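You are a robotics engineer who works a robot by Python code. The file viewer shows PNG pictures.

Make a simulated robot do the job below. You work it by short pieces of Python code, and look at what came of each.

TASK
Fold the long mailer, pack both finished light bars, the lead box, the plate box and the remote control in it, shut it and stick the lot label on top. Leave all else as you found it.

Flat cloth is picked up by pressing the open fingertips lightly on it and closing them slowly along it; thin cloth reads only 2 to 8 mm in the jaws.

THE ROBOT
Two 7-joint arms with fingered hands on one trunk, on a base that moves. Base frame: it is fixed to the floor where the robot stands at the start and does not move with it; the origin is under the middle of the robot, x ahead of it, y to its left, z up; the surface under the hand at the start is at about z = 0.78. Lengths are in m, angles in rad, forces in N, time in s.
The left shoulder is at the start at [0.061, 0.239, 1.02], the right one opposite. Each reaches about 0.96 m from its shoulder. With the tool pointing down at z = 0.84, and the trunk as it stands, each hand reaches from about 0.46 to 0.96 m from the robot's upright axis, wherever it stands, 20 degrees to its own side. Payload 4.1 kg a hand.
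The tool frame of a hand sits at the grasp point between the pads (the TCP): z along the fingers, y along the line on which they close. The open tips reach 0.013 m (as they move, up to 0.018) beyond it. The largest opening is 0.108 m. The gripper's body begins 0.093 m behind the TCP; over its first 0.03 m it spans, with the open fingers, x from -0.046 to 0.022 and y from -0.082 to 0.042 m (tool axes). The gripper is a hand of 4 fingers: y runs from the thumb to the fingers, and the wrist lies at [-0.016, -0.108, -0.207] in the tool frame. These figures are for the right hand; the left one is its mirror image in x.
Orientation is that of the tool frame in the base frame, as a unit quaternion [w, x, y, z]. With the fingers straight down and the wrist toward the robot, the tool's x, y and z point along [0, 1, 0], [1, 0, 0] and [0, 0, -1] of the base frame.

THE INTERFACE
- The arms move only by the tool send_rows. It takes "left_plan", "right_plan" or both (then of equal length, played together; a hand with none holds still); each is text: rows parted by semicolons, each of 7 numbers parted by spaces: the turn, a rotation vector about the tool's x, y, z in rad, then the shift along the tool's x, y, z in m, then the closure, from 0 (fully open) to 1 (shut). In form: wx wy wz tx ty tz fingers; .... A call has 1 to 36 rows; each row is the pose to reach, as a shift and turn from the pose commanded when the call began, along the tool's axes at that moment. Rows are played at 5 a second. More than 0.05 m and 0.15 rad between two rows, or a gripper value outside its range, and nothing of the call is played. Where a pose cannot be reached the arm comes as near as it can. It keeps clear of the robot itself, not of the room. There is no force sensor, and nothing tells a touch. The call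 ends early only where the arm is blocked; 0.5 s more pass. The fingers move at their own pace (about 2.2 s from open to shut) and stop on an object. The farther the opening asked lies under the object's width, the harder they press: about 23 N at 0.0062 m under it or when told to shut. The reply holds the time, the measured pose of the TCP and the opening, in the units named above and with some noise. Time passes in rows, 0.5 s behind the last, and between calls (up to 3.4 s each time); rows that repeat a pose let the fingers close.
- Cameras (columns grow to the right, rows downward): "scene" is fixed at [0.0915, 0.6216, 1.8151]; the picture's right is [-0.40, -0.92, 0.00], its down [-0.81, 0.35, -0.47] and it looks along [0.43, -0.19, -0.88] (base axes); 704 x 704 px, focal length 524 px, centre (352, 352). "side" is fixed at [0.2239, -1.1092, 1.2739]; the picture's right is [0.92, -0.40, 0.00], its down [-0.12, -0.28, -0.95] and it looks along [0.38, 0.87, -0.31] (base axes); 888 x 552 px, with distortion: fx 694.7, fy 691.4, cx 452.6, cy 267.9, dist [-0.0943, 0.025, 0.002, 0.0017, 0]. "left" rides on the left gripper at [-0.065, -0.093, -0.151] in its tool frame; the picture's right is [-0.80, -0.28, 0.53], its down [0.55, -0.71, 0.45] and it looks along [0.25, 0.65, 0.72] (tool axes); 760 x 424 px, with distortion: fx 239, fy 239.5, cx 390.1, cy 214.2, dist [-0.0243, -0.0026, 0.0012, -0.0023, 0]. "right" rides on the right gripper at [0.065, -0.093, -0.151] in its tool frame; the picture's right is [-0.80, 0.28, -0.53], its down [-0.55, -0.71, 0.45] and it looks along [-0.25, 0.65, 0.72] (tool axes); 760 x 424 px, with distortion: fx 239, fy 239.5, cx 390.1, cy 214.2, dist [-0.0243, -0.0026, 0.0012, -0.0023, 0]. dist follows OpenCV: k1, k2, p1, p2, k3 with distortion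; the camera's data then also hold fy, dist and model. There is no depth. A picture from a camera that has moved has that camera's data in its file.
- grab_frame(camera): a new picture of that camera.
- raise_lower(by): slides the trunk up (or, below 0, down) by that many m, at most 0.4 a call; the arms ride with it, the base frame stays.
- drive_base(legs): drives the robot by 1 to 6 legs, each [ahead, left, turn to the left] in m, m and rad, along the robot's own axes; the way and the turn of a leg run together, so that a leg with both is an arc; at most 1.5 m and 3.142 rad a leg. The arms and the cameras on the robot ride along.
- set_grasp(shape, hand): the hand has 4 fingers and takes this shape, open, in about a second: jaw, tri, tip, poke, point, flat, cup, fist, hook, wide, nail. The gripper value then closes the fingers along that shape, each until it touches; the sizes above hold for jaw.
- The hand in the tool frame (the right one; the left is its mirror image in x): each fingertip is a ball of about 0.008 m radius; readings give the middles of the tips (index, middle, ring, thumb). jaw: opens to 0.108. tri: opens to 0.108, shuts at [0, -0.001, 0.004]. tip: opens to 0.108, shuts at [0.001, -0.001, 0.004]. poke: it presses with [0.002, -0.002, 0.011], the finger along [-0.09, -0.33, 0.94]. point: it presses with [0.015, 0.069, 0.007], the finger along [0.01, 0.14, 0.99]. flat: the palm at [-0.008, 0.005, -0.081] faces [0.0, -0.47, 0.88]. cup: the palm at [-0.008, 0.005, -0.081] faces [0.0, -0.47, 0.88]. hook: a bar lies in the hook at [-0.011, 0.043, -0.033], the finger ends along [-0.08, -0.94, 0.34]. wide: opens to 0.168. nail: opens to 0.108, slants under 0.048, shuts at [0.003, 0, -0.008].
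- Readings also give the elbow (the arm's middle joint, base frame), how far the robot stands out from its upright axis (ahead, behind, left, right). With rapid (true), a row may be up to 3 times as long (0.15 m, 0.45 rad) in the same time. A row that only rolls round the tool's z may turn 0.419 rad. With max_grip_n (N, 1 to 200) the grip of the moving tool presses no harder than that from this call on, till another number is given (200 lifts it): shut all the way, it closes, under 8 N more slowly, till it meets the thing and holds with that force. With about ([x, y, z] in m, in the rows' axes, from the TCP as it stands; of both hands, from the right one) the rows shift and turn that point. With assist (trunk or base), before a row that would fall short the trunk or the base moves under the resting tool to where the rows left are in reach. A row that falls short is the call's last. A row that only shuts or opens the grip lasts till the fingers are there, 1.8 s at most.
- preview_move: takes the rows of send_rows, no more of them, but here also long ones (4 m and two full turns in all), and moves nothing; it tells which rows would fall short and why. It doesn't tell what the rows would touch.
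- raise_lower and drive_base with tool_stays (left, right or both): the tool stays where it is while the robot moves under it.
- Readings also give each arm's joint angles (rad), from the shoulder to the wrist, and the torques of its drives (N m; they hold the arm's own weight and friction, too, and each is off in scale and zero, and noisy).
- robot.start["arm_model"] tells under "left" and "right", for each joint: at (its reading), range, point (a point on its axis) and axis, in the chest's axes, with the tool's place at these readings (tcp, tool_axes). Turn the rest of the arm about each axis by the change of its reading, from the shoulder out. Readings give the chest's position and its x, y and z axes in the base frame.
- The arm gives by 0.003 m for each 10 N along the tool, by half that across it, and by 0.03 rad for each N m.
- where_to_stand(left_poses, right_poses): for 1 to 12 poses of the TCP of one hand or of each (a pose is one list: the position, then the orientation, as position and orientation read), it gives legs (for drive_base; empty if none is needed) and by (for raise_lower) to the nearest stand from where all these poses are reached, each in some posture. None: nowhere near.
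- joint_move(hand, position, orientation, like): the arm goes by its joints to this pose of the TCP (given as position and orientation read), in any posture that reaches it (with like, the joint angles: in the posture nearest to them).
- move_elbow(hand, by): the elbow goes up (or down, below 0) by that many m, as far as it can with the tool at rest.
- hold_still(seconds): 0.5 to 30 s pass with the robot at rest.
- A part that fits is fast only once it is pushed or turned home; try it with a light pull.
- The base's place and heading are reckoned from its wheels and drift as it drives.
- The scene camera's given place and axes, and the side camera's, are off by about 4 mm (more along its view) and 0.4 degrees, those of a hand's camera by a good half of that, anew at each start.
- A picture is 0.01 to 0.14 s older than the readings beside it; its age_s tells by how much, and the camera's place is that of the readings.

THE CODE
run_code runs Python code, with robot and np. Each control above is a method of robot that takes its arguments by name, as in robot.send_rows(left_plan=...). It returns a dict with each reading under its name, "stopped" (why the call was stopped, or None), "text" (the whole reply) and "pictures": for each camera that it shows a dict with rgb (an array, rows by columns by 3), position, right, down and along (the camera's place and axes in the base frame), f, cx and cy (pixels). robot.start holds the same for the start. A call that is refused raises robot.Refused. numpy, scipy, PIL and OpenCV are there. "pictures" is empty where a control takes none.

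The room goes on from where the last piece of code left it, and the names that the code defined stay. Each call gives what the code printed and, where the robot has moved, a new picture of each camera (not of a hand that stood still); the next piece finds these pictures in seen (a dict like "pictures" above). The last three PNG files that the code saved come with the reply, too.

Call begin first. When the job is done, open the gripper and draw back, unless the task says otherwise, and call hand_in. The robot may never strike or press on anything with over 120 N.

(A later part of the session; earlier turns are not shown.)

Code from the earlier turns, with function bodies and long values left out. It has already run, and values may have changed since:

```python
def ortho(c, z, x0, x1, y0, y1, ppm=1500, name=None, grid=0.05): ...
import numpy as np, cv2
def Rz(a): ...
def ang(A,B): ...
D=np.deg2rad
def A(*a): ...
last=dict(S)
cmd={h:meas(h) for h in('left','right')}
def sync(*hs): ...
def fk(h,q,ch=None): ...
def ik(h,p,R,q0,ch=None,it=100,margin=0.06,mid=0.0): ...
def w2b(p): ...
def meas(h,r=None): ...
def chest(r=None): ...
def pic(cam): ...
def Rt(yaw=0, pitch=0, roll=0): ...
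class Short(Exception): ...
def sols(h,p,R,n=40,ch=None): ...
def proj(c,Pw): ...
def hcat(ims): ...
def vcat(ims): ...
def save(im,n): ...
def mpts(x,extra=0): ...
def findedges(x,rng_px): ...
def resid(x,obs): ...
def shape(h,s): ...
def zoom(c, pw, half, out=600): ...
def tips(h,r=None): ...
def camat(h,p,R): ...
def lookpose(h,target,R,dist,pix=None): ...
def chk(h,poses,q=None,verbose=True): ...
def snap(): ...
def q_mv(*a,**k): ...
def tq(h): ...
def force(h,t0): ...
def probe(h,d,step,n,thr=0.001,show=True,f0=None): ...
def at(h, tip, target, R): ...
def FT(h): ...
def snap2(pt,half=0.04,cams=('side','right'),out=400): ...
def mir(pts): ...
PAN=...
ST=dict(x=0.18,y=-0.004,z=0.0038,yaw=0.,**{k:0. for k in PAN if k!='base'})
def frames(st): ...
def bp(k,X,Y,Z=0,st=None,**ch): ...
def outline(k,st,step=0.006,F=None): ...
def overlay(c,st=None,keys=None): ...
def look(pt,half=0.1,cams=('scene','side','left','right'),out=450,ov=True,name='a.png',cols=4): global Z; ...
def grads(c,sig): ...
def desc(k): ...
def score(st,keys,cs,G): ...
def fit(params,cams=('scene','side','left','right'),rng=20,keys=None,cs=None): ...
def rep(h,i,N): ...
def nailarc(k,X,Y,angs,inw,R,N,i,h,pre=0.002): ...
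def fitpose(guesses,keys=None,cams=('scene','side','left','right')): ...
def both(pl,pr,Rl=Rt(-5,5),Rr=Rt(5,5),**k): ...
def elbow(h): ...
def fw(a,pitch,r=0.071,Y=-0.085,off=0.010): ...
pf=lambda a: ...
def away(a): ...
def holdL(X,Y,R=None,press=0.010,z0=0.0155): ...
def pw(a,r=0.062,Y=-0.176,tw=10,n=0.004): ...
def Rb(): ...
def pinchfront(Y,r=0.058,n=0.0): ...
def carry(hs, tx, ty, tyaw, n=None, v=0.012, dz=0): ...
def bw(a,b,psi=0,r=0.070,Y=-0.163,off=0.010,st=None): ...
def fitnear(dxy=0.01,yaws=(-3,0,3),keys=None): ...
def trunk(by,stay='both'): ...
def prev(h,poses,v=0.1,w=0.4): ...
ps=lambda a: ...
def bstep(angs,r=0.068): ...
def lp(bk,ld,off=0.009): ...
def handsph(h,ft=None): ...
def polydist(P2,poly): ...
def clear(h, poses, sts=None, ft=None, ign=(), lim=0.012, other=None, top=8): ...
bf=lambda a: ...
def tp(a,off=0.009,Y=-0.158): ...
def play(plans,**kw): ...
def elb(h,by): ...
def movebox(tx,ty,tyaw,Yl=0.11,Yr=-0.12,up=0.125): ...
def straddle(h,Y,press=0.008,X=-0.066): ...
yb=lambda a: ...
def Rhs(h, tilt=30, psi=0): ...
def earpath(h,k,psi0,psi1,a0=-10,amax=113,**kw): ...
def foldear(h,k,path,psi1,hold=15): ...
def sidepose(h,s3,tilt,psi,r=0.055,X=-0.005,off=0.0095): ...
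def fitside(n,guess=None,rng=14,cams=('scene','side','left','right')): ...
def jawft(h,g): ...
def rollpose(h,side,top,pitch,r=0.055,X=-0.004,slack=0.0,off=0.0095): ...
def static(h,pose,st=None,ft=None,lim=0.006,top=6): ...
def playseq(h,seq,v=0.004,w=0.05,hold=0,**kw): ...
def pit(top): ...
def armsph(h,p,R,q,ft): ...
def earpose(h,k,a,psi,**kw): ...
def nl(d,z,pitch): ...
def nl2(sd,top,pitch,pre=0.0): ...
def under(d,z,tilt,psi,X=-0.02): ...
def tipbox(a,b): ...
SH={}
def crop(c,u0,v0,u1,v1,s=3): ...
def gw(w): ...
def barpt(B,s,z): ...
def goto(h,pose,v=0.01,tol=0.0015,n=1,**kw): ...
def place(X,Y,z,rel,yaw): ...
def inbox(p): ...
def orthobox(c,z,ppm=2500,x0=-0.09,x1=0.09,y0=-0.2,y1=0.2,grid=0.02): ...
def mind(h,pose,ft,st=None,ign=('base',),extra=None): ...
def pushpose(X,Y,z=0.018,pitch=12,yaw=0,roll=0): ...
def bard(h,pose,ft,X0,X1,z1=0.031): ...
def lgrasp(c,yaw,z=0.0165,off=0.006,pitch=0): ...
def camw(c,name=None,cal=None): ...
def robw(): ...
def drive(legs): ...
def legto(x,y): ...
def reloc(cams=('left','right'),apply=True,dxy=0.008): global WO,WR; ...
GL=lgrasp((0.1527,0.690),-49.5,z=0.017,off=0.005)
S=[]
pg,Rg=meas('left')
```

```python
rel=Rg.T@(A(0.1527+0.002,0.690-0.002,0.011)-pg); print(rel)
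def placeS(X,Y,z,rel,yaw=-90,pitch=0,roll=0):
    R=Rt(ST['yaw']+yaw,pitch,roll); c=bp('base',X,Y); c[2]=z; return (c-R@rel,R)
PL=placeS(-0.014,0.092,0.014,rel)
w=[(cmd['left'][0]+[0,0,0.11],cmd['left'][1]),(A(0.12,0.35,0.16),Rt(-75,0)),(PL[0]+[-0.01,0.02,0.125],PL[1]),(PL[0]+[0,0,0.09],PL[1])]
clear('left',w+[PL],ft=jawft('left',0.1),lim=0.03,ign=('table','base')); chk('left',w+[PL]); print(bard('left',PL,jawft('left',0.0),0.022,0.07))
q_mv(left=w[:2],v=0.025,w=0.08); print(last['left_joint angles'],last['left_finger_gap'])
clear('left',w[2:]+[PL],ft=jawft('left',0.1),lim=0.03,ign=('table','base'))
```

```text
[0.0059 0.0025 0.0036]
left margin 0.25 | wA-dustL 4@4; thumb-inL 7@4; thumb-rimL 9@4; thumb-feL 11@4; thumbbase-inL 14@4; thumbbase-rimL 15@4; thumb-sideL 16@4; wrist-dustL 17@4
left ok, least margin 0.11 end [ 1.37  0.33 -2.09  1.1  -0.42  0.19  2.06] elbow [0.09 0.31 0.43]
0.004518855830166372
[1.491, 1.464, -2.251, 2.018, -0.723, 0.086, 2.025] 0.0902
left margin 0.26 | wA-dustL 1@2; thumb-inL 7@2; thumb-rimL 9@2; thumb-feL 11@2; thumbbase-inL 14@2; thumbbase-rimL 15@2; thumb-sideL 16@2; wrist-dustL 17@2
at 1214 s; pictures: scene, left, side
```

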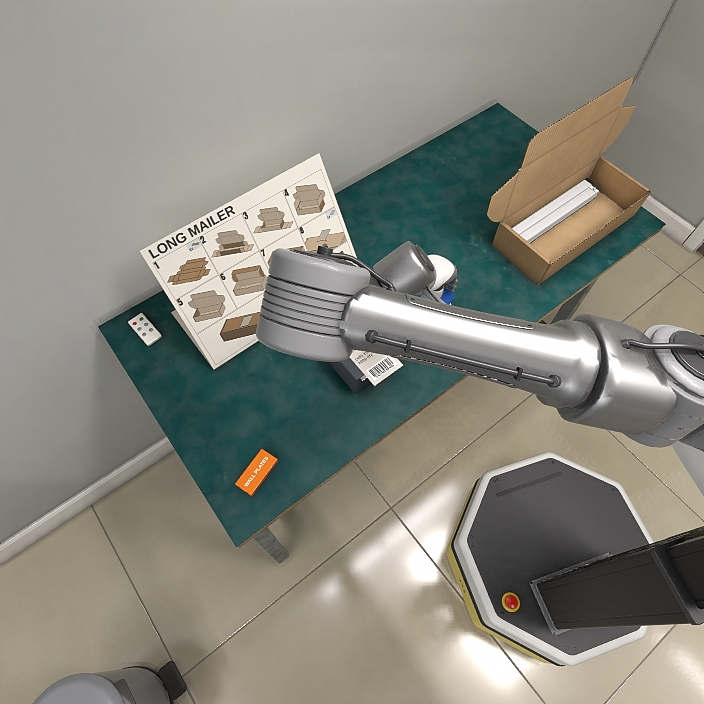

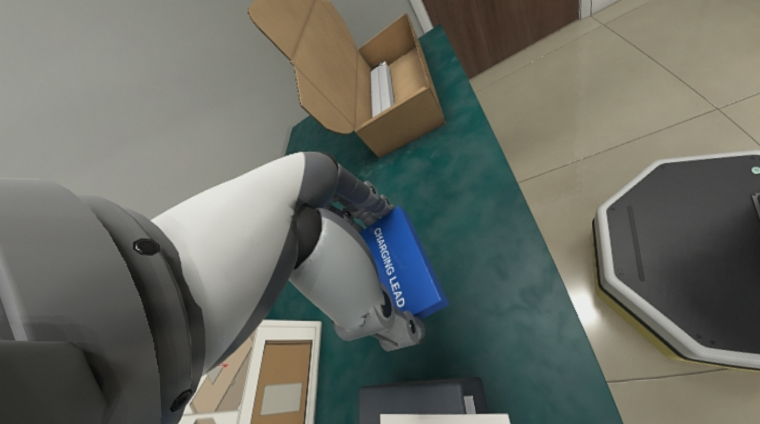

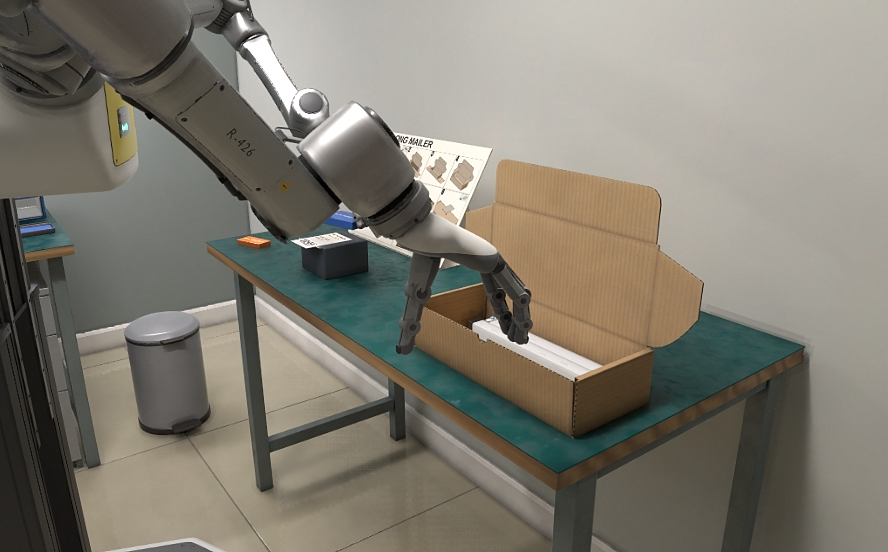

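```python
def postd(h,pose,q,ft,st=None,ign=('base',)):
    F=frames({**ST,**(st or {})}); n,c,r=armsph(h,*pose,q,ft); best=(9,None)
    m=np.array([x in('wA','wB','wrist','flange','cam') or x.startswith('fore') for x in n])
    for k in PAN:
        if k in ign: continue
        l=(c-F[k][1])@F[k][0]; d=np.hypot(polydist(l[:,:2],PAN[k][3]),l[:,2]+0.001)-r-0.001; d[~m]=9
        j=np.argmin(d)
        if d[j]<best[0]: best=(round(d[j]*1000)/1000,n[j]+'-'+k)
    return best
for yaw,roll in ((-90,0),(-87,5)):
    PL=placeS(-0.014,0.092,0.014,rel,yaw,0,roll); print(yaw,roll)
    for q in sols('left',*PL,n=30): print('  ',np.round(q,2),np.round(fk('left',q)[2][3],2),postd('left',PL,q,jawft('left',0.1)))
print(elbow('left'))
```

```text
-90 0
   [ 1.22  0.38 -1.73  1.38  1.14 -0.4   0.26] [0.08 0.35 0.39] (-0.034, 'wB-dustL')
   [ 0.81  0.25 -1.04  1.35  0.93 -0.91 -0.18] [0.01 0.36 0.26] (-0.044, 'wB-dustL')
   [ 1.19  0.35 -1.68  0.98 -1.16  0.43  2.46] [0.08 0.34 0.38] (-0.026, 'wA-dustL')
   [ 0.88  0.26 -0.95  0.96 -1.88  0.83  2.48] [0.03 0.36 0.28] (-0.028, 'wA-dustL')
   [ 1.64  0.14 -2.34  1.34  2.23  0.1  -0.2 ] [0.06 0.22 0.51] (-0.043, 'wB-dustL')
   [ 1.67  0.04 -2.46  1.02 -2.44 -0.27 -1.67] [0.04 0.19 0.51] (0.017, 'wrist-dustL')
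-87 5
   [ 1.09  0.38 -1.58  1.43  0.82 -0.56  0.39] [0.07 0.37 0.35] (-0.011, 'wB-tuck')
   [ 0.67  0.14 -0.85  1.38  0.65 -1.03 -0.23] [-0.04  0.35  0.22] (-0.018, 'wB-dustL')
   [ 0.78  0.22 -0.79  1.08 -2.19  0.9   2.58] [0.   0.36 0.25] (-0.008, 'wA-dustL')
   [ 1.43  0.31 -2.21  1.26  0.02 -0.07  1.7 ] [0.09 0.3  0.45] (0.041, 'wrist-dustL')
   [ 1.74  0.01 -2.48  1.36  2.58  0.24 -0.36] [0.03 0.18 0.53] (-0.015, 'wB-dustL')
[0.01   0.6891 0.5938]
at 1214 s; pictures: none, as the robot has not moved
```

```python
cp,cR=chest(); rp,rt=robw(); print(cp,np.round(cR,3),rp,np.degrees(rt))
def chestat(x,y,th,dz=0):
    Rd=Rz(D(th)-rt); return (A(x,y,0)+Rd@(cp-rp)+A(0,0,dz),Rd@cR)
def wristd(h,q,ch,st=None,keys=('lid','tuck','dustL','dustR','back')):
    F=frames({**ST,**(st or {})}); _,_,pts,ax=fk(h,q,ch); c=np.array([pts[5]+0.085*ax[5],pts[5]-0.085*ax[5],pts[5]]); r=A(0.045,0.045,0.055); d=9
    for k in keys:
        l=(c-F[k][1])@F[k][0]; d=min(d,(np.hypot(polydist(l[:,:2],PAN[k][3]),l[:,2])-r).min())
    return d
def family(h,pose,ch,q0,j3s=(-1.3,-1.6,-1.9,-2.1,-2.3)):
    out=[]
    for j3 in j3s:
        q=np.array(q0,float)
        for _ in range(6):
            q[2]=j3; q,e_,a_=ik(h,*pose,q,ch,it=25)
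            if abs(q[2]-j3)<0.05 and e_<1e-3: break
        if e_<1e-3 and a_<0.01: out.append(q)
    return out
PL=placeS(-0.014,0.092,0.014,rel,-87,0,4)
for x,y,th in ((-0.432,0.241,-20),(-0.432,0.241,0),(-0.47,0.15,0),(-0.47,0.0,0),(-0.47,0.1,10),(-0.52,0.1,0),(-0.47,-0.1,0)):
    ch=chestat(x,y,th); print(x,y,th)
    for q in family('left',PL,ch,[1.3,0.4,-2,1.1,-0.3,0.4,1.8]): print('    ',np.round(q,2),round(wristd('left',q,ch),3))
```

```text
[-0.4295  0.2418  0.5052] [[ 0.94   0.342  0.002]
 [-0.342  0.94  -0.001]
 [-0.003  0.     1.   ]] [-0.4299  0.2389  0.    ] -20.032979767748017
-0.432 0.241 -20
     [ 1.26  0.34 -1.77  1.02 -1.33  0.34  2.72] -0.017
     [ 1.39  0.31 -2.1   1.08 -0.76  0.13  2.42] -0.003
     [ 1.42  0.3  -2.18  1.13 -0.44  0.06  2.16] 0.015
     [ 1.42  0.3  -2.2   1.16 -0.32  0.03  2.05] 0.023
     [ 1.43  0.3  -2.21  1.18 -0.23  0.02  1.97] 0.03
-0.432 0.241 0
     [ 1.15 -0.21 -1.39  0.43 -1.36  0.65  2.15] 0.016
     [ 1.23 -0.2  -1.69  0.46 -0.99  0.56  2.12] 0.018
     [ 1.31 -0.19 -1.98  0.52 -0.6   0.47  2.04] 0.025
     [ 1.36 -0.2  -2.15  0.58 -0.33  0.41  1.94] 0.032
     [ 1.41 -0.2  -2.26  0.63 -0.11  0.37  1.85] 0.04
-0.47 0.15 0
     [ 1.12  0.04 -1.4   0.67 -1.34  0.66  2.14] 0.017
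     [ 1.22  0.05 -1.71  0.7  -0.96  0.53  2.07] 0.022
     [ 1.32  0.05 -1.97  0.77 -0.56  0.42  1.93] 0.033
     [ 1.37  0.04 -2.11  0.82 -0.3   0.35  1.8 ] 0.044
     [ 1.41  0.03 -2.2   0.87 -0.08  0.31  1.67] 0.051
-0.47 0.0 0
     [ 1.04  0.42 -1.41  1.07 -1.35  0.64  2.14] 0.016
     [ 1.18  0.44 -1.73  1.1  -0.98  0.45  2.02] 0.026
     [ 1.29  0.42 -1.97  1.16 -0.58  0.32  1.8 ] 0.043
     [ 1.33  0.41 -2.05  1.2  -0.39  0.27  1.67] 0.051
     [ 1.37  0.4  -2.13  1.24 -0.17  0.22  1.5 ] 0.051
-0.47 0.1 10
     [ 1.13 -0.11 -1.38  0.54 -1.29  0.74  1.94] 0.032
     [ 1.21 -0.09 -1.67  0.57 -0.92  0.64  1.89] 0.036
     [ 1.3  -0.08 -1.95  0.63 -0.54  0.54  1.79] 0.044
     [ 1.36 -0.09 -2.1   0.68 -0.3   0.48  1.7 ] 0.051
     [ 1.41 -0.1  -2.22  0.74 -0.05  0.44  1.58] 0.051
-0.52 0.1 0
     [ 1.11  0.06 -1.36  0.53 -1.19  0.74  1.9 ] 0.035
     [ 1.19  0.08 -1.66  0.57 -0.84  0.64  1.85] 0.04
     [ 1.27  0.09 -1.94  0.64 -0.46  0.54  1.74] 0.049
     [ 1.32  0.09 -2.06  0.68 -0.27  0.5   1.67] 0.051
     [ 1.37  0.08 -2.22  0.75  0.02  0.45  1.53] 0.051
-0.47 -0.1 0
     [ 0.96  0.62 -1.38  1.19 -1.28  0.67  2.  ] 0.028
     [ 1.11  0.64 -1.69  1.22 -0.94  0.49  1.87] 0.038
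     [ 1.23  0.63 -1.94  1.28 -0.55  0.34  1.63] 0.051
     [ 1.28  0.63 -2.04  1.32 -0.35  0.29  1.48] 0.051
     [ 1.32  0.62 -2.11  1.36 -0.15  0.24  1.33] 0.041
at 1214 s; pictures: none, as the robot has not moved
```

```python
drive([legto(-0.48,0.22),[0,0,D(25)]])
drive([legto(-0.48,0.0)])
sync(); reloc()
print(last['left_finger_gap'],last['left_joint angles'],meas('left')[0],meas('right')[0])
```

```text
drive None [-0.489  0.224  0.   ] 4.3 [('left', array([ 8.3, -5.4,  0.2])), ('right', array([ 6.8, -4.2, -0.5]))]
drive None [-0.474  0.001  0.   ] 3.8 [('left', array([-0.2, -3.6, -1.3])), ('right', array([ 1.4, -4.8, -0.5]))]
{'x': 0.1404, 'y': -0.1624, 'yaw': -1.1}
shift at box mm -4.6 -9.1 deg -0.92
0.0901 [1.491, 1.464, -2.25, 2.018, -0.721, 0.086, 2.025] [-0.0195  0.3275  0.1587] [ 0.0549 -0.3818  0.1922]
at 1219 s; pictures: scene, right, left, side
```

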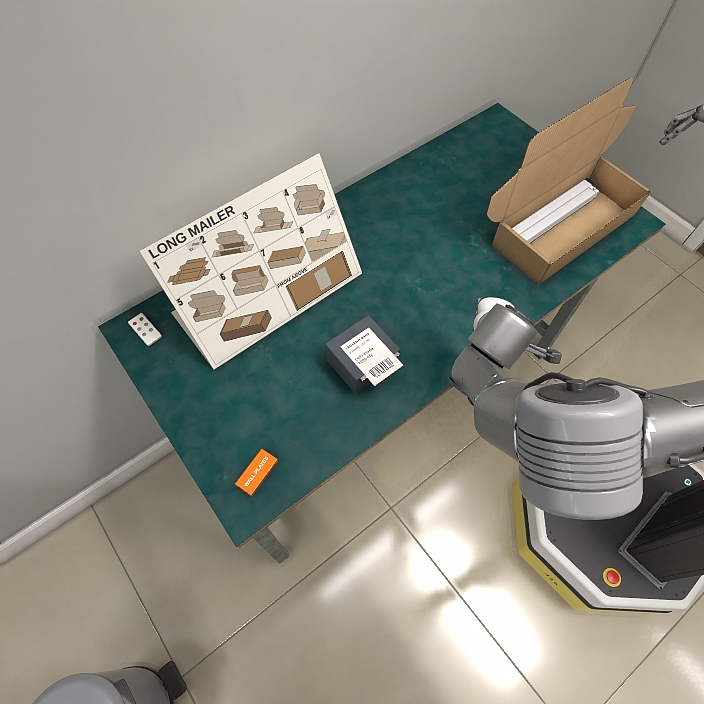

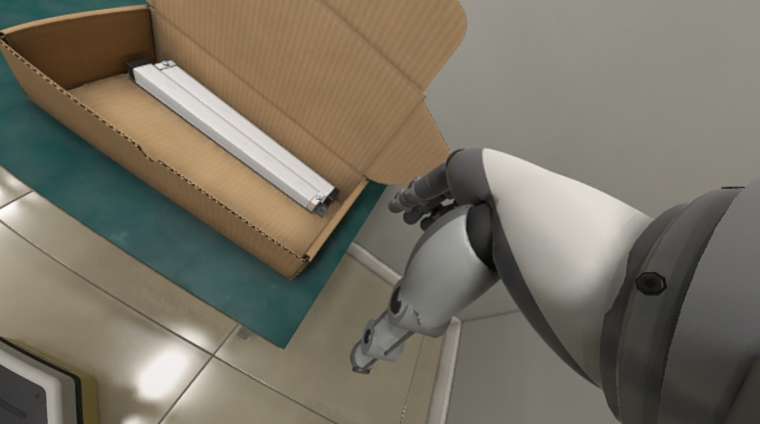

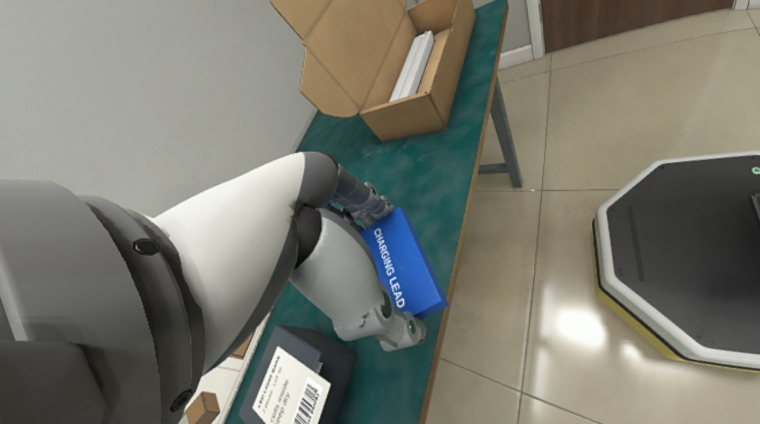

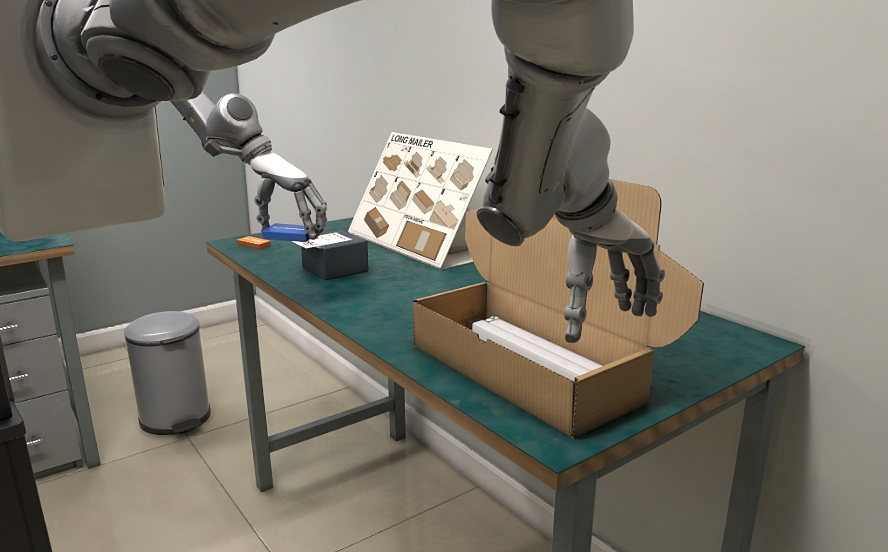

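```python
PL=placeS(-0.014,0.090,0.014,rel,-88,0,3)
w=[(A(0.08,0.15,0.16),Rt(-80,0,3)),(PL[0]+[-0.025,0.02,0.125],PL[1])]
clear('left',w,ft=jawft('left',0.1),lim=0.03,ign=('table','base'))
q_mv(left=w,v=0.02,w=0.06,hold=1); print(last['left_joint angles'],last['left_finger_gap'],wristd('left',np.array(last['left_joint angles']),None))
reloc(dxy=0.003)
clear('left',[(PL[0]+[0,0,0.09],PL[1]),PL],ft=jawft('left',0.1),lim=0.03,ign=('table','base'))
look(bp('base',0,0.08,0.05),0.15,cams=('side','left','right'),ov=True)
```

```text
left margin 0.35 | clear
[1.573, 0.51, -2.014, 1.442, -0.585, 0.34, 1.963] 0.0904 0.0913318352806975
{'x': 0.1463, 'y': -0.1523, 'yaw': 0.2}
shift at box mm 1.3 1.0 deg 0.4
left margin 0.56 | thumb-inL 9@1; thumb-rimL 11@1; thumb-feL 13@1; thumbbase-inL 16@1; thumbbase-rimL 17@1; thumb-sideL 18@1; thumb_tip-inL 19@1; thumb_tip-rimL 20@1
at 1225 s; pictures: scene, left, side, a.png
```

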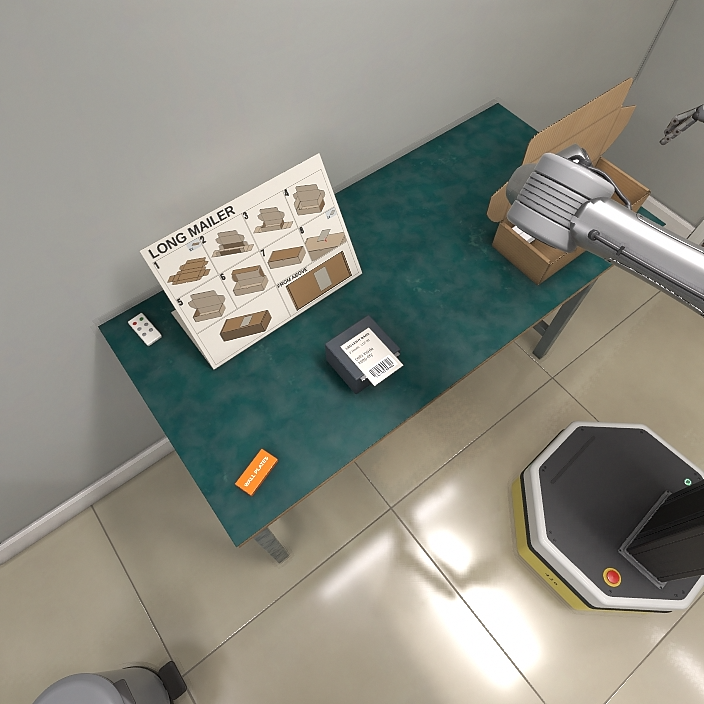

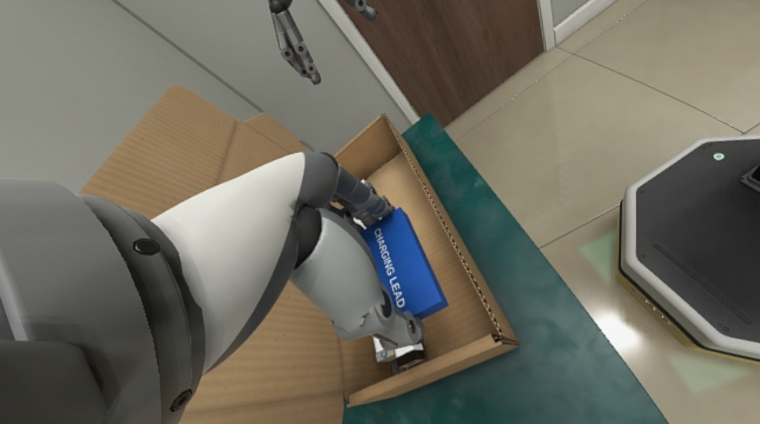

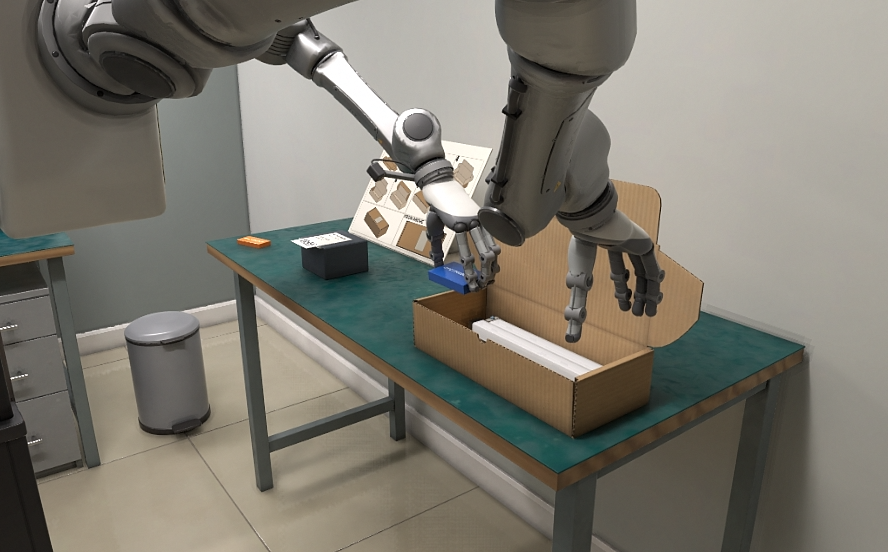

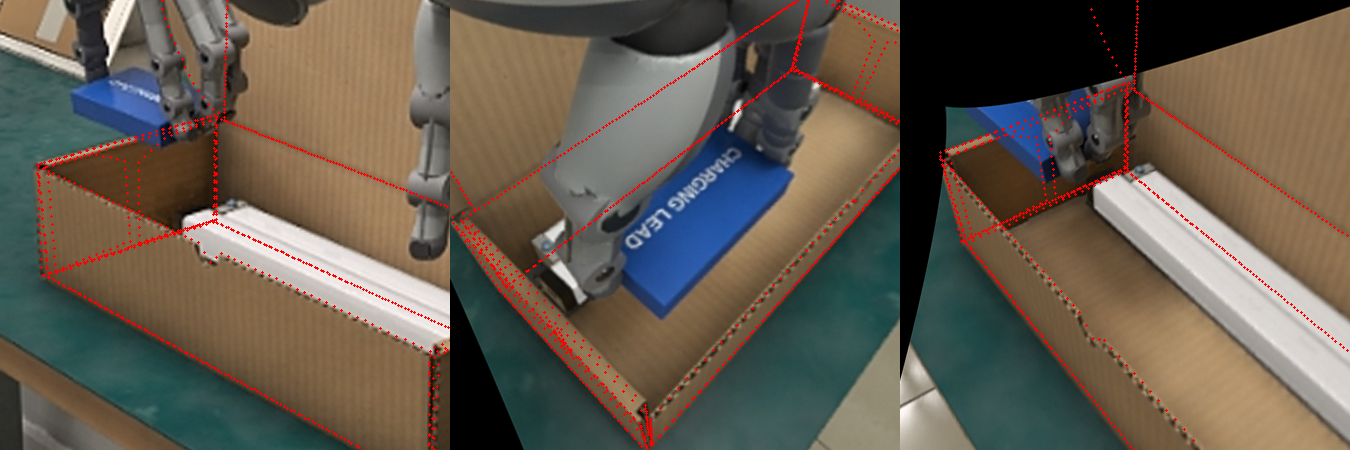

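```python
PL=placeS(-0.014,0.090,0.0145,rel,-89,0,2)
goto('left',(PL[0]+[0,0,0.09],PL[1]),v=0.01)
S=[]
for dz,v in ((0.04,0.008),(0.012,0.006),(0.0,0.003)):
    q_mv(left=(A(*cmd['left'][0][:2],PL[0][2]+dz),None),v=v,hold=2)
    a_=ang(meas('left')[1],cmd['left'][1]); print(dz,np.round((meas('left')[0]-cmd['left'][0])*1000,1),round(a_,3),round(wristd('left',np.array(last['left_joint angles']),None),3),last['left_finger_gap'])
    S+=snap2(bp('base',-0.01,0.08,0.02),0.08,('left','right'),400)
    if a_>0.02: break
save(vcat([hcat(S[0::2]),hcat(S[1::2])]),'a.png'); print([inbox(t) for t in tips('left')])
```

```text
left err mm [-0.6 -0.4  0.5] ang 0.005
0.04 [2.7 0.  0.6] 0.001 0.034 0.091
0.012 [ 0.7 -0.8  1.4] 0.004 0.036 0.0909
0.0 [1.  0.5 2.2] 0.005 0.038 0.0909
[array([-0.0267,  0.0361,  0.0097]), array([-0.007 ,  0.0384,  0.0118]), array([0.009 , 0.0387, 0.0181]), array([-0.014 ,  0.1402,  0.0132])]
at 1233 s; pictures: scene, left, side, a.png
```

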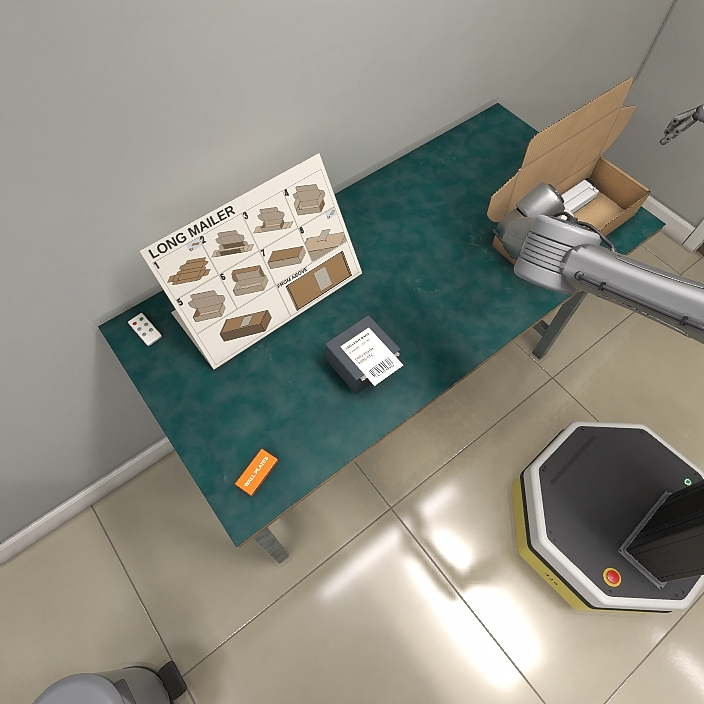

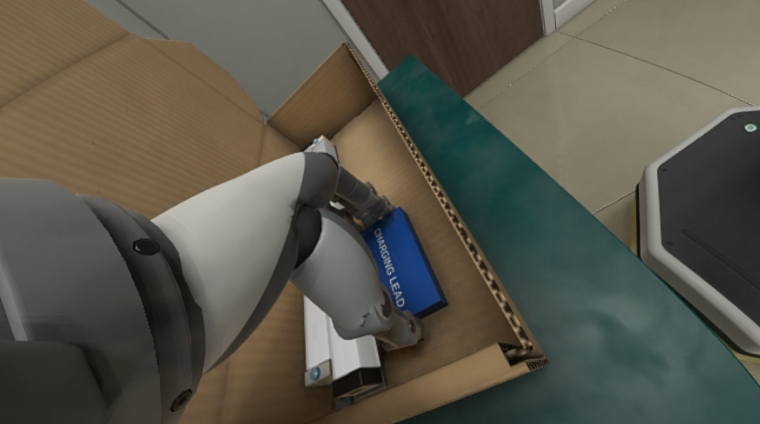

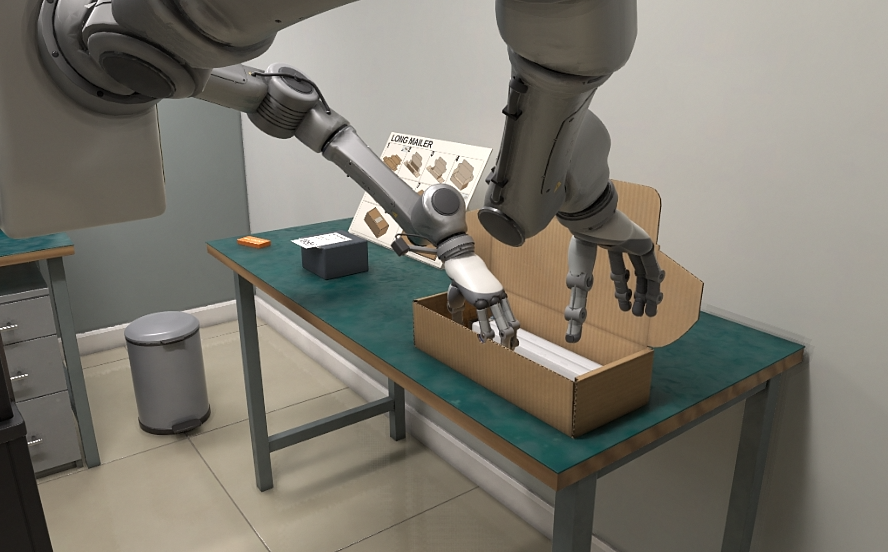

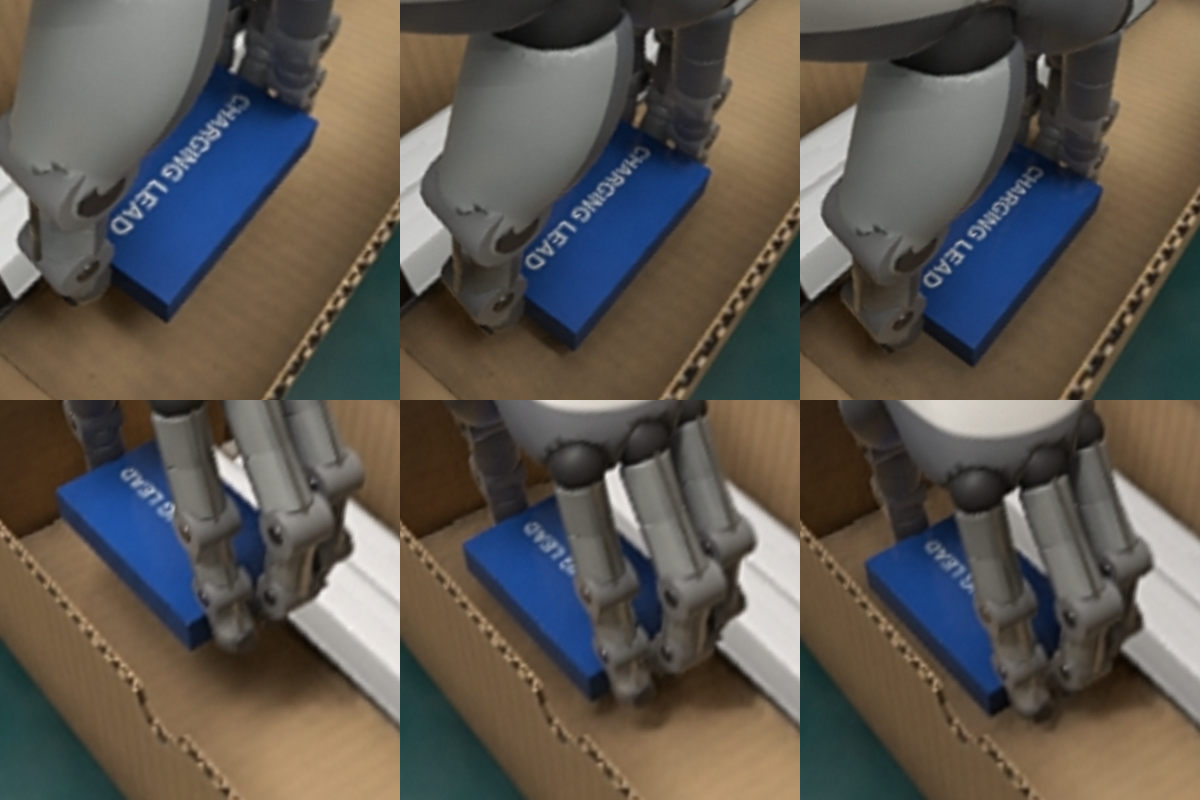

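```python
q_mv(left=(cmd['left'][0]+[-0.001,0,-0.001],None),gl=0.0,hold=3)
q_mv(left=(cmd['left'][0]+[0,0,0.03],None),v=0.008)
q_mv(left=[(cmd['left'][0]+[-0.015,0,0.10],None),(A(0.06,0.12,0.17),Rt(-75,0))],v=0.02,w=0.06)
cs={c:pic(c) for c in ('scene','right')}
save(vcat([orthobox(cs[c],0.023) for c in cs]),'a.png')
print(last['left_joint angles'])
GP=lgrasp((0.0945,0.8155),18.6-90,z=0.015,off=0.006)
cp,cR=chest(); rp,rt=robw()
for x,y,th in ((-0.48,0.3,4),(-0.48,0.4,4),(-0.48,0.5,4),(-0.48,0.6,4)):
    ch=chestat(x,y,th); print(x,y,th)
    for q in family('left',GP,ch,[1.0,1.0,-2,1.5,0,0.6,1.0],(-1.3,-1.7,-2.1)): print('    ',np.round(q,2))
```

```text
[1.599, 0.925, -2.131, 1.798, -0.606, 0.215, 2.0]
-0.48 0.3 4
     [ 0.75  1.03 -1.34  0.72 -0.6   1.09  1.16]
     [ 0.89  1.06 -1.74  0.79 -0.24  0.99  1.04]
     [ 1.04  1.06 -2.11  0.87  0.1   0.94  0.89]
-0.48 0.4 4
     [ 0.76  1.06 -1.34  1.05 -0.73  0.85  1.4 ]
     [ 0.95  1.09 -1.75  1.12 -0.35  0.72  1.21]
     [ 1.12  1.08 -2.09  1.2   0.03  0.65  0.98]
-0.48 0.5 4
     [ 0.81  1.   -1.38  1.23 -0.89  0.69  1.65]
     [ 1.01  1.03 -1.78  1.3  -0.46  0.52  1.41]
     [ 1.18  1.01 -2.09  1.4  -0.01  0.42  1.09]
-0.48 0.6 4
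     [ 0.91  0.9  -1.49  1.32 -1.02  0.55  1.92]
     [ 1.13  0.91 -1.91  1.41 -0.47  0.33  1.57]
     [ 1.24  0.89 -2.11  1.51  0.    0.23  1.19]
at 1240 s; pictures: scene, left, side, a.png
```

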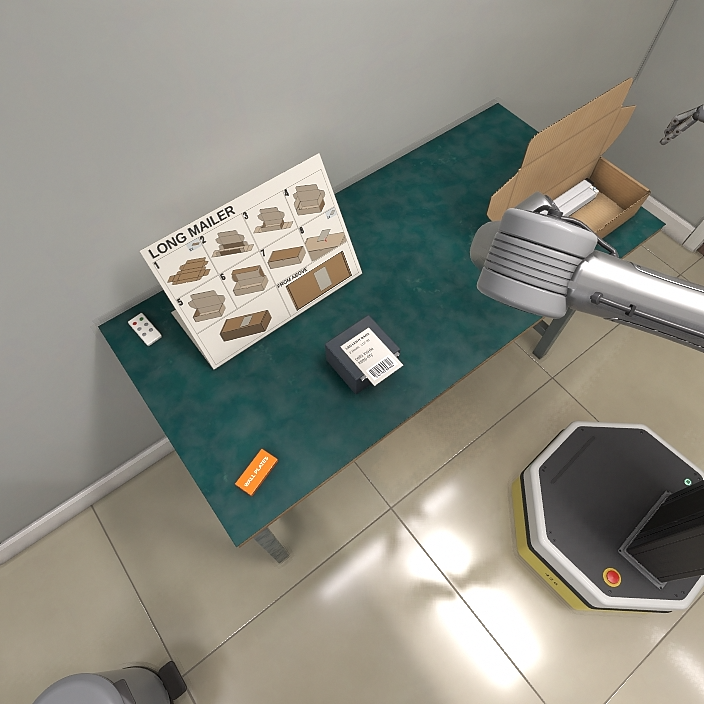

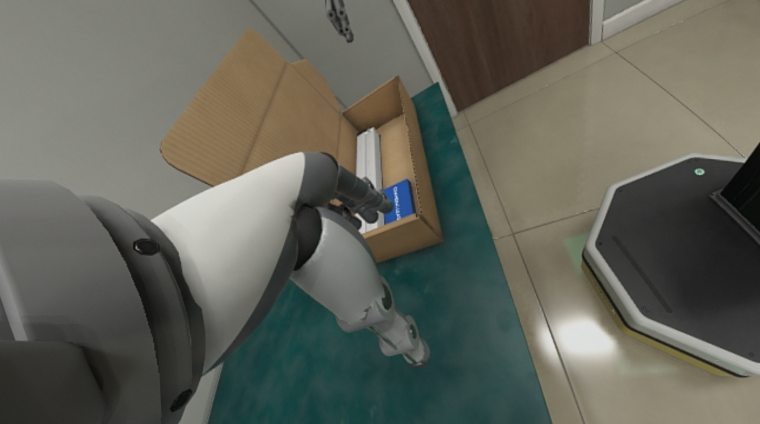

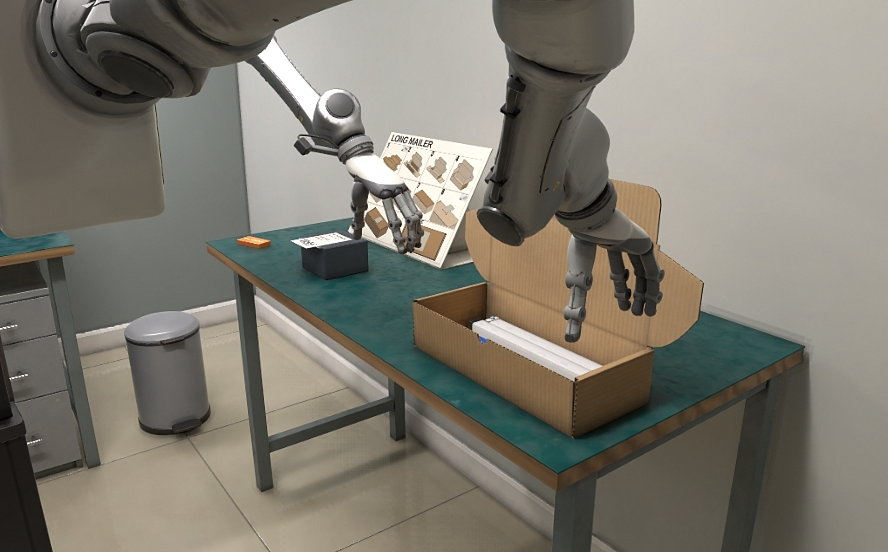

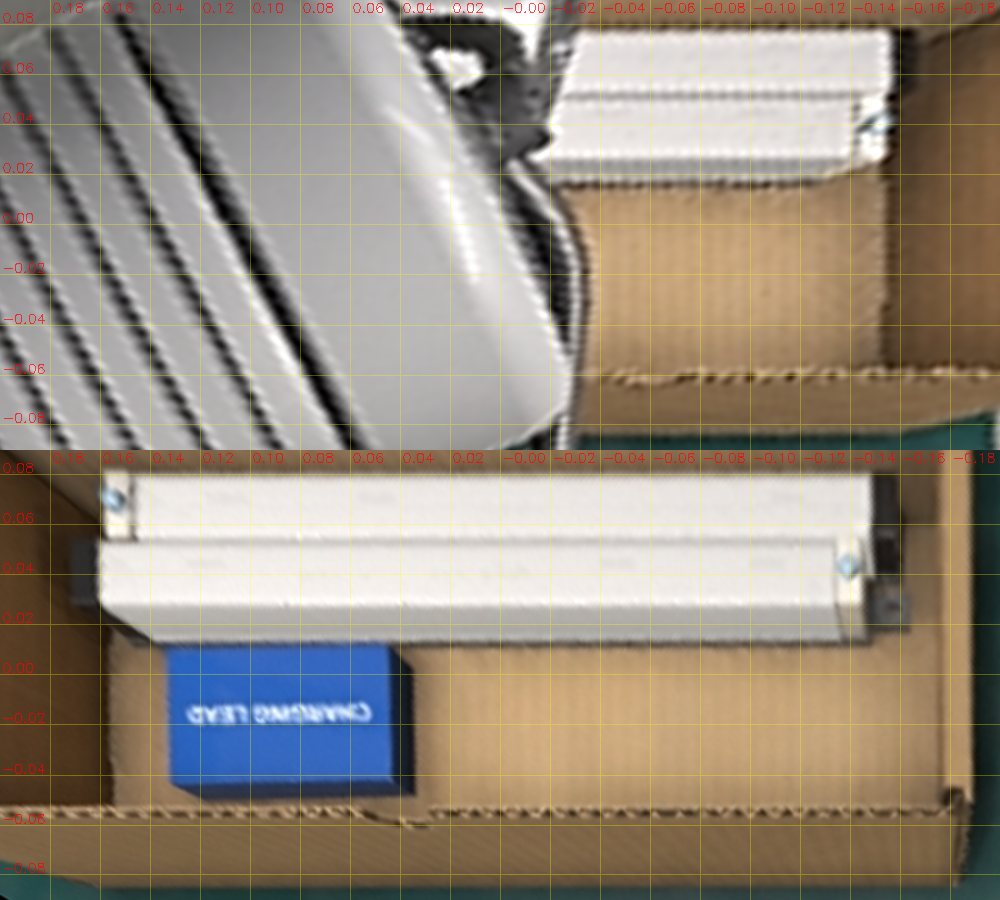

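```python
drive([legto(-0.48,0.42)]); sync()
up=(GP[0]+[0,0,0.11],GP[1])
clear('left',[up,GP],ft=jawft('left',0),lim=0.03,ign=('table',))
q_mv(left=up,v=0.025,hold=1); print(last['left_joint angles'])
q_mv(left=(GP[0]+[0,0,0.07],GP[1]),v=0.012,hold=2)
c1=pic('left')
save(hcat([ortho(c,0.016,0.02,0.16,0.74,0.90,3500,grid=0.01) for c in (c1,SH['b1l'])]),'a.png'); print(np.round(tips('left'),4))
```

```text
drive None [-0.487  0.421  0.   ] 4.8 [('left', array([ 3.5, -2. ,  1.5])), ('right', array([ 0.8, -1.1, -0.4]))]
left margin 0.46 | clear
[1.183, 1.246, -1.85, 1.382, -0.415, 0.696, 1.396]
[[0.0988 0.7534 0.079 ]
 [0.1163 0.7585 0.0786]
 [0.133  0.7643 0.083 ]
 [0.0755 0.8757 0.0803]]
at 1247 s; pictures: scene, right, left, side, a.png
```

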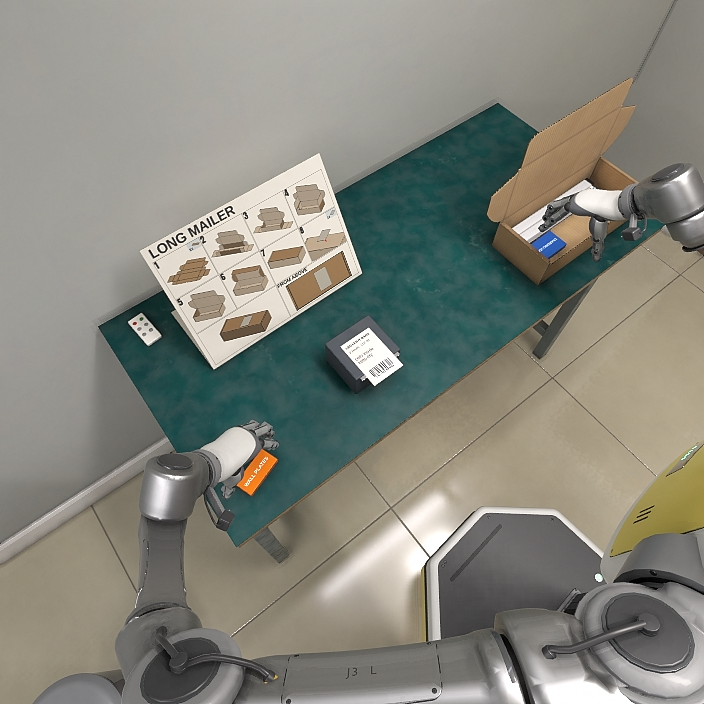

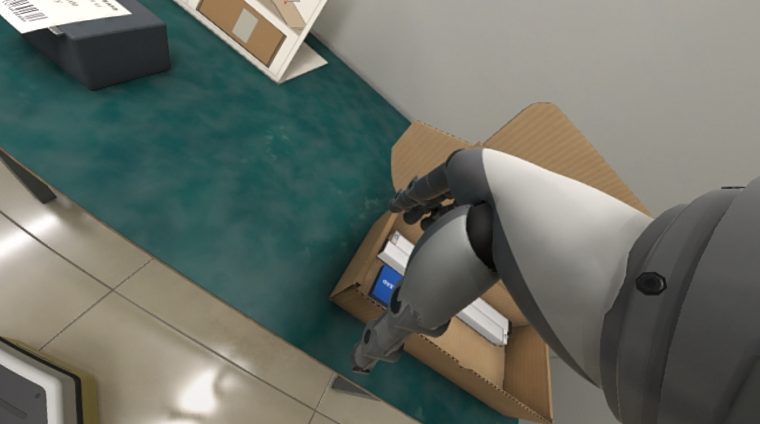

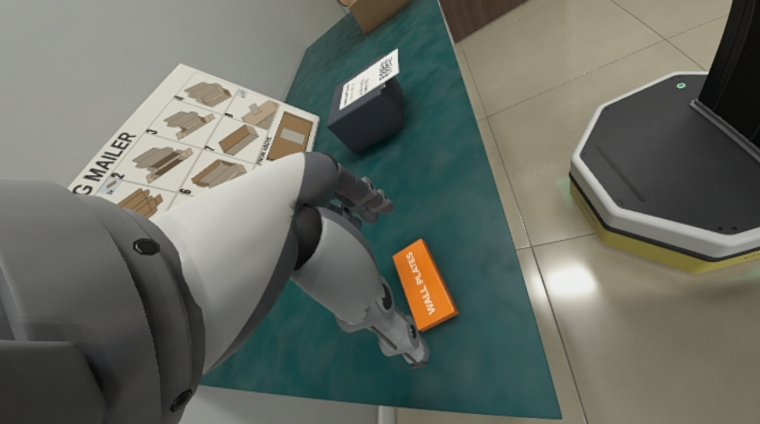

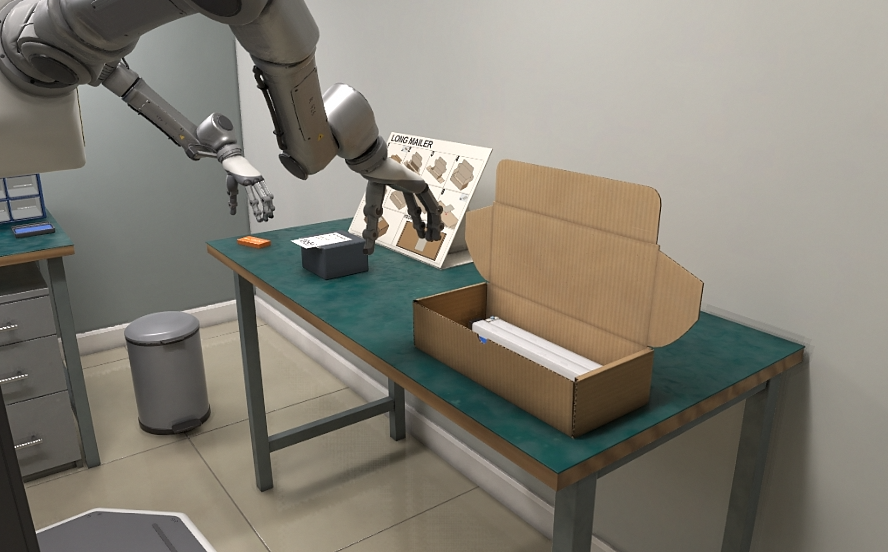

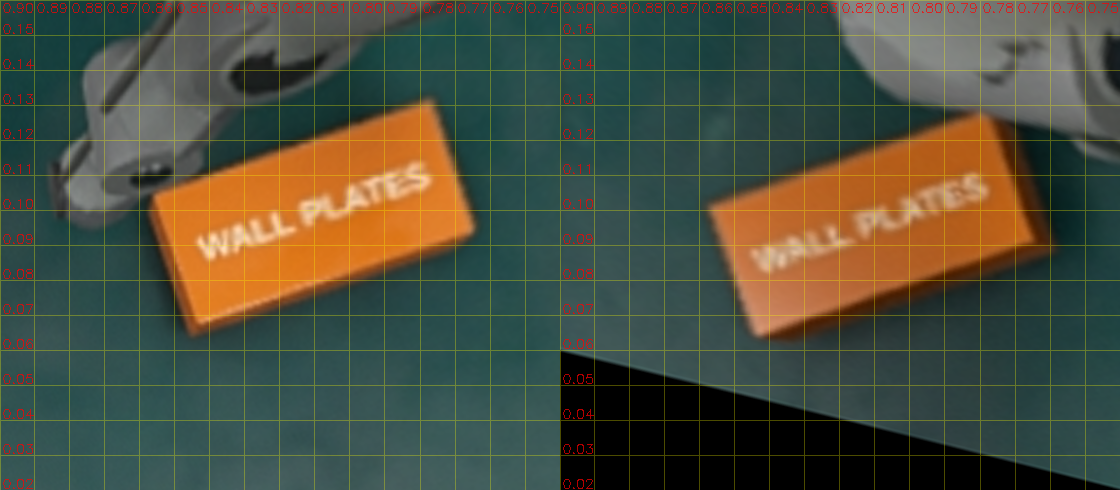

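```python
shape('left','tri')
def descend(h,pose,steps=(0.04,0.02,0.008,0.0),tgt=None,cams=None):
    goto(h,(pose[0]+[0,0,steps[0]],pose[1]),v=0.01); S=[]
    for dz in steps[1:]:
        q_mv(**{h:(A(*cmd[h][0][:2],pose[0][2]+dz),None)},v=0.004,hold=2)
        a_=ang(meas(h)[1],cmd[h][1]); print(dz,'err',np.round((meas(h)[0]-pose[0]-[0,0,dz])*1000,1),round(a_,3),np.round(tips(h)[:,2],4))
        S+=snap2(pose[0] if tgt is None else tgt,0.08,cams or (h,),400)
        if a_>0.018: save(hcat(S),'a.png'); raise Short('contact')
    save(hcat(S),'a.png')
GP=lgrasp((0.0994,0.8105),18.6-90,z=0.015,off=0.002)
descend('left',GP)
q_mv(gl=1.0,hold=3,max_grip_n=10); print(last['left_finger_gap'],np.round(tips('left'),4))
pg,Rg=meas('left'); rel=Rg.T@(A(0.0994,0.8105,0.009)-pg); print(rel)
q_mv(left=(cmd['left'][0]+[0,0,0.025],None),v=0.006,hold=1); print(last['left_finger_gap'])
```

```text
left tri None [[-0.0097, 0.0618, 0.0036], [0.009, 0.0623, 0.0042], [0.029, -0.0081, -0.0551], [0.0075, -0.0618, 0.0021]] 0.1051
left err mm [-0.8  0.4 -0.7] ang 0.007
0.02 err [ 0.6 -0.  -0. ] 0.005 [0.0316 0.031  0.0955 0.0327]
0.008 err [-0.   1.3 -0.9] 0.005 [0.0187 0.0181 0.0826 0.0198]
0.0 err [-0.6  1.  -1.6] 0.009 [0.0101 0.0096 0.0739 0.011 ]
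0.0808 [[0.1055 0.7606 0.0116]
 [0.1217 0.7669 0.0121]
 [0.1197 0.8258 0.0812]
 [0.0873 0.8568 0.0122]]
[0.0014 0.0005 0.0065]
0.0808
at 1257 s; pictures: scene, left, side, a.png
```

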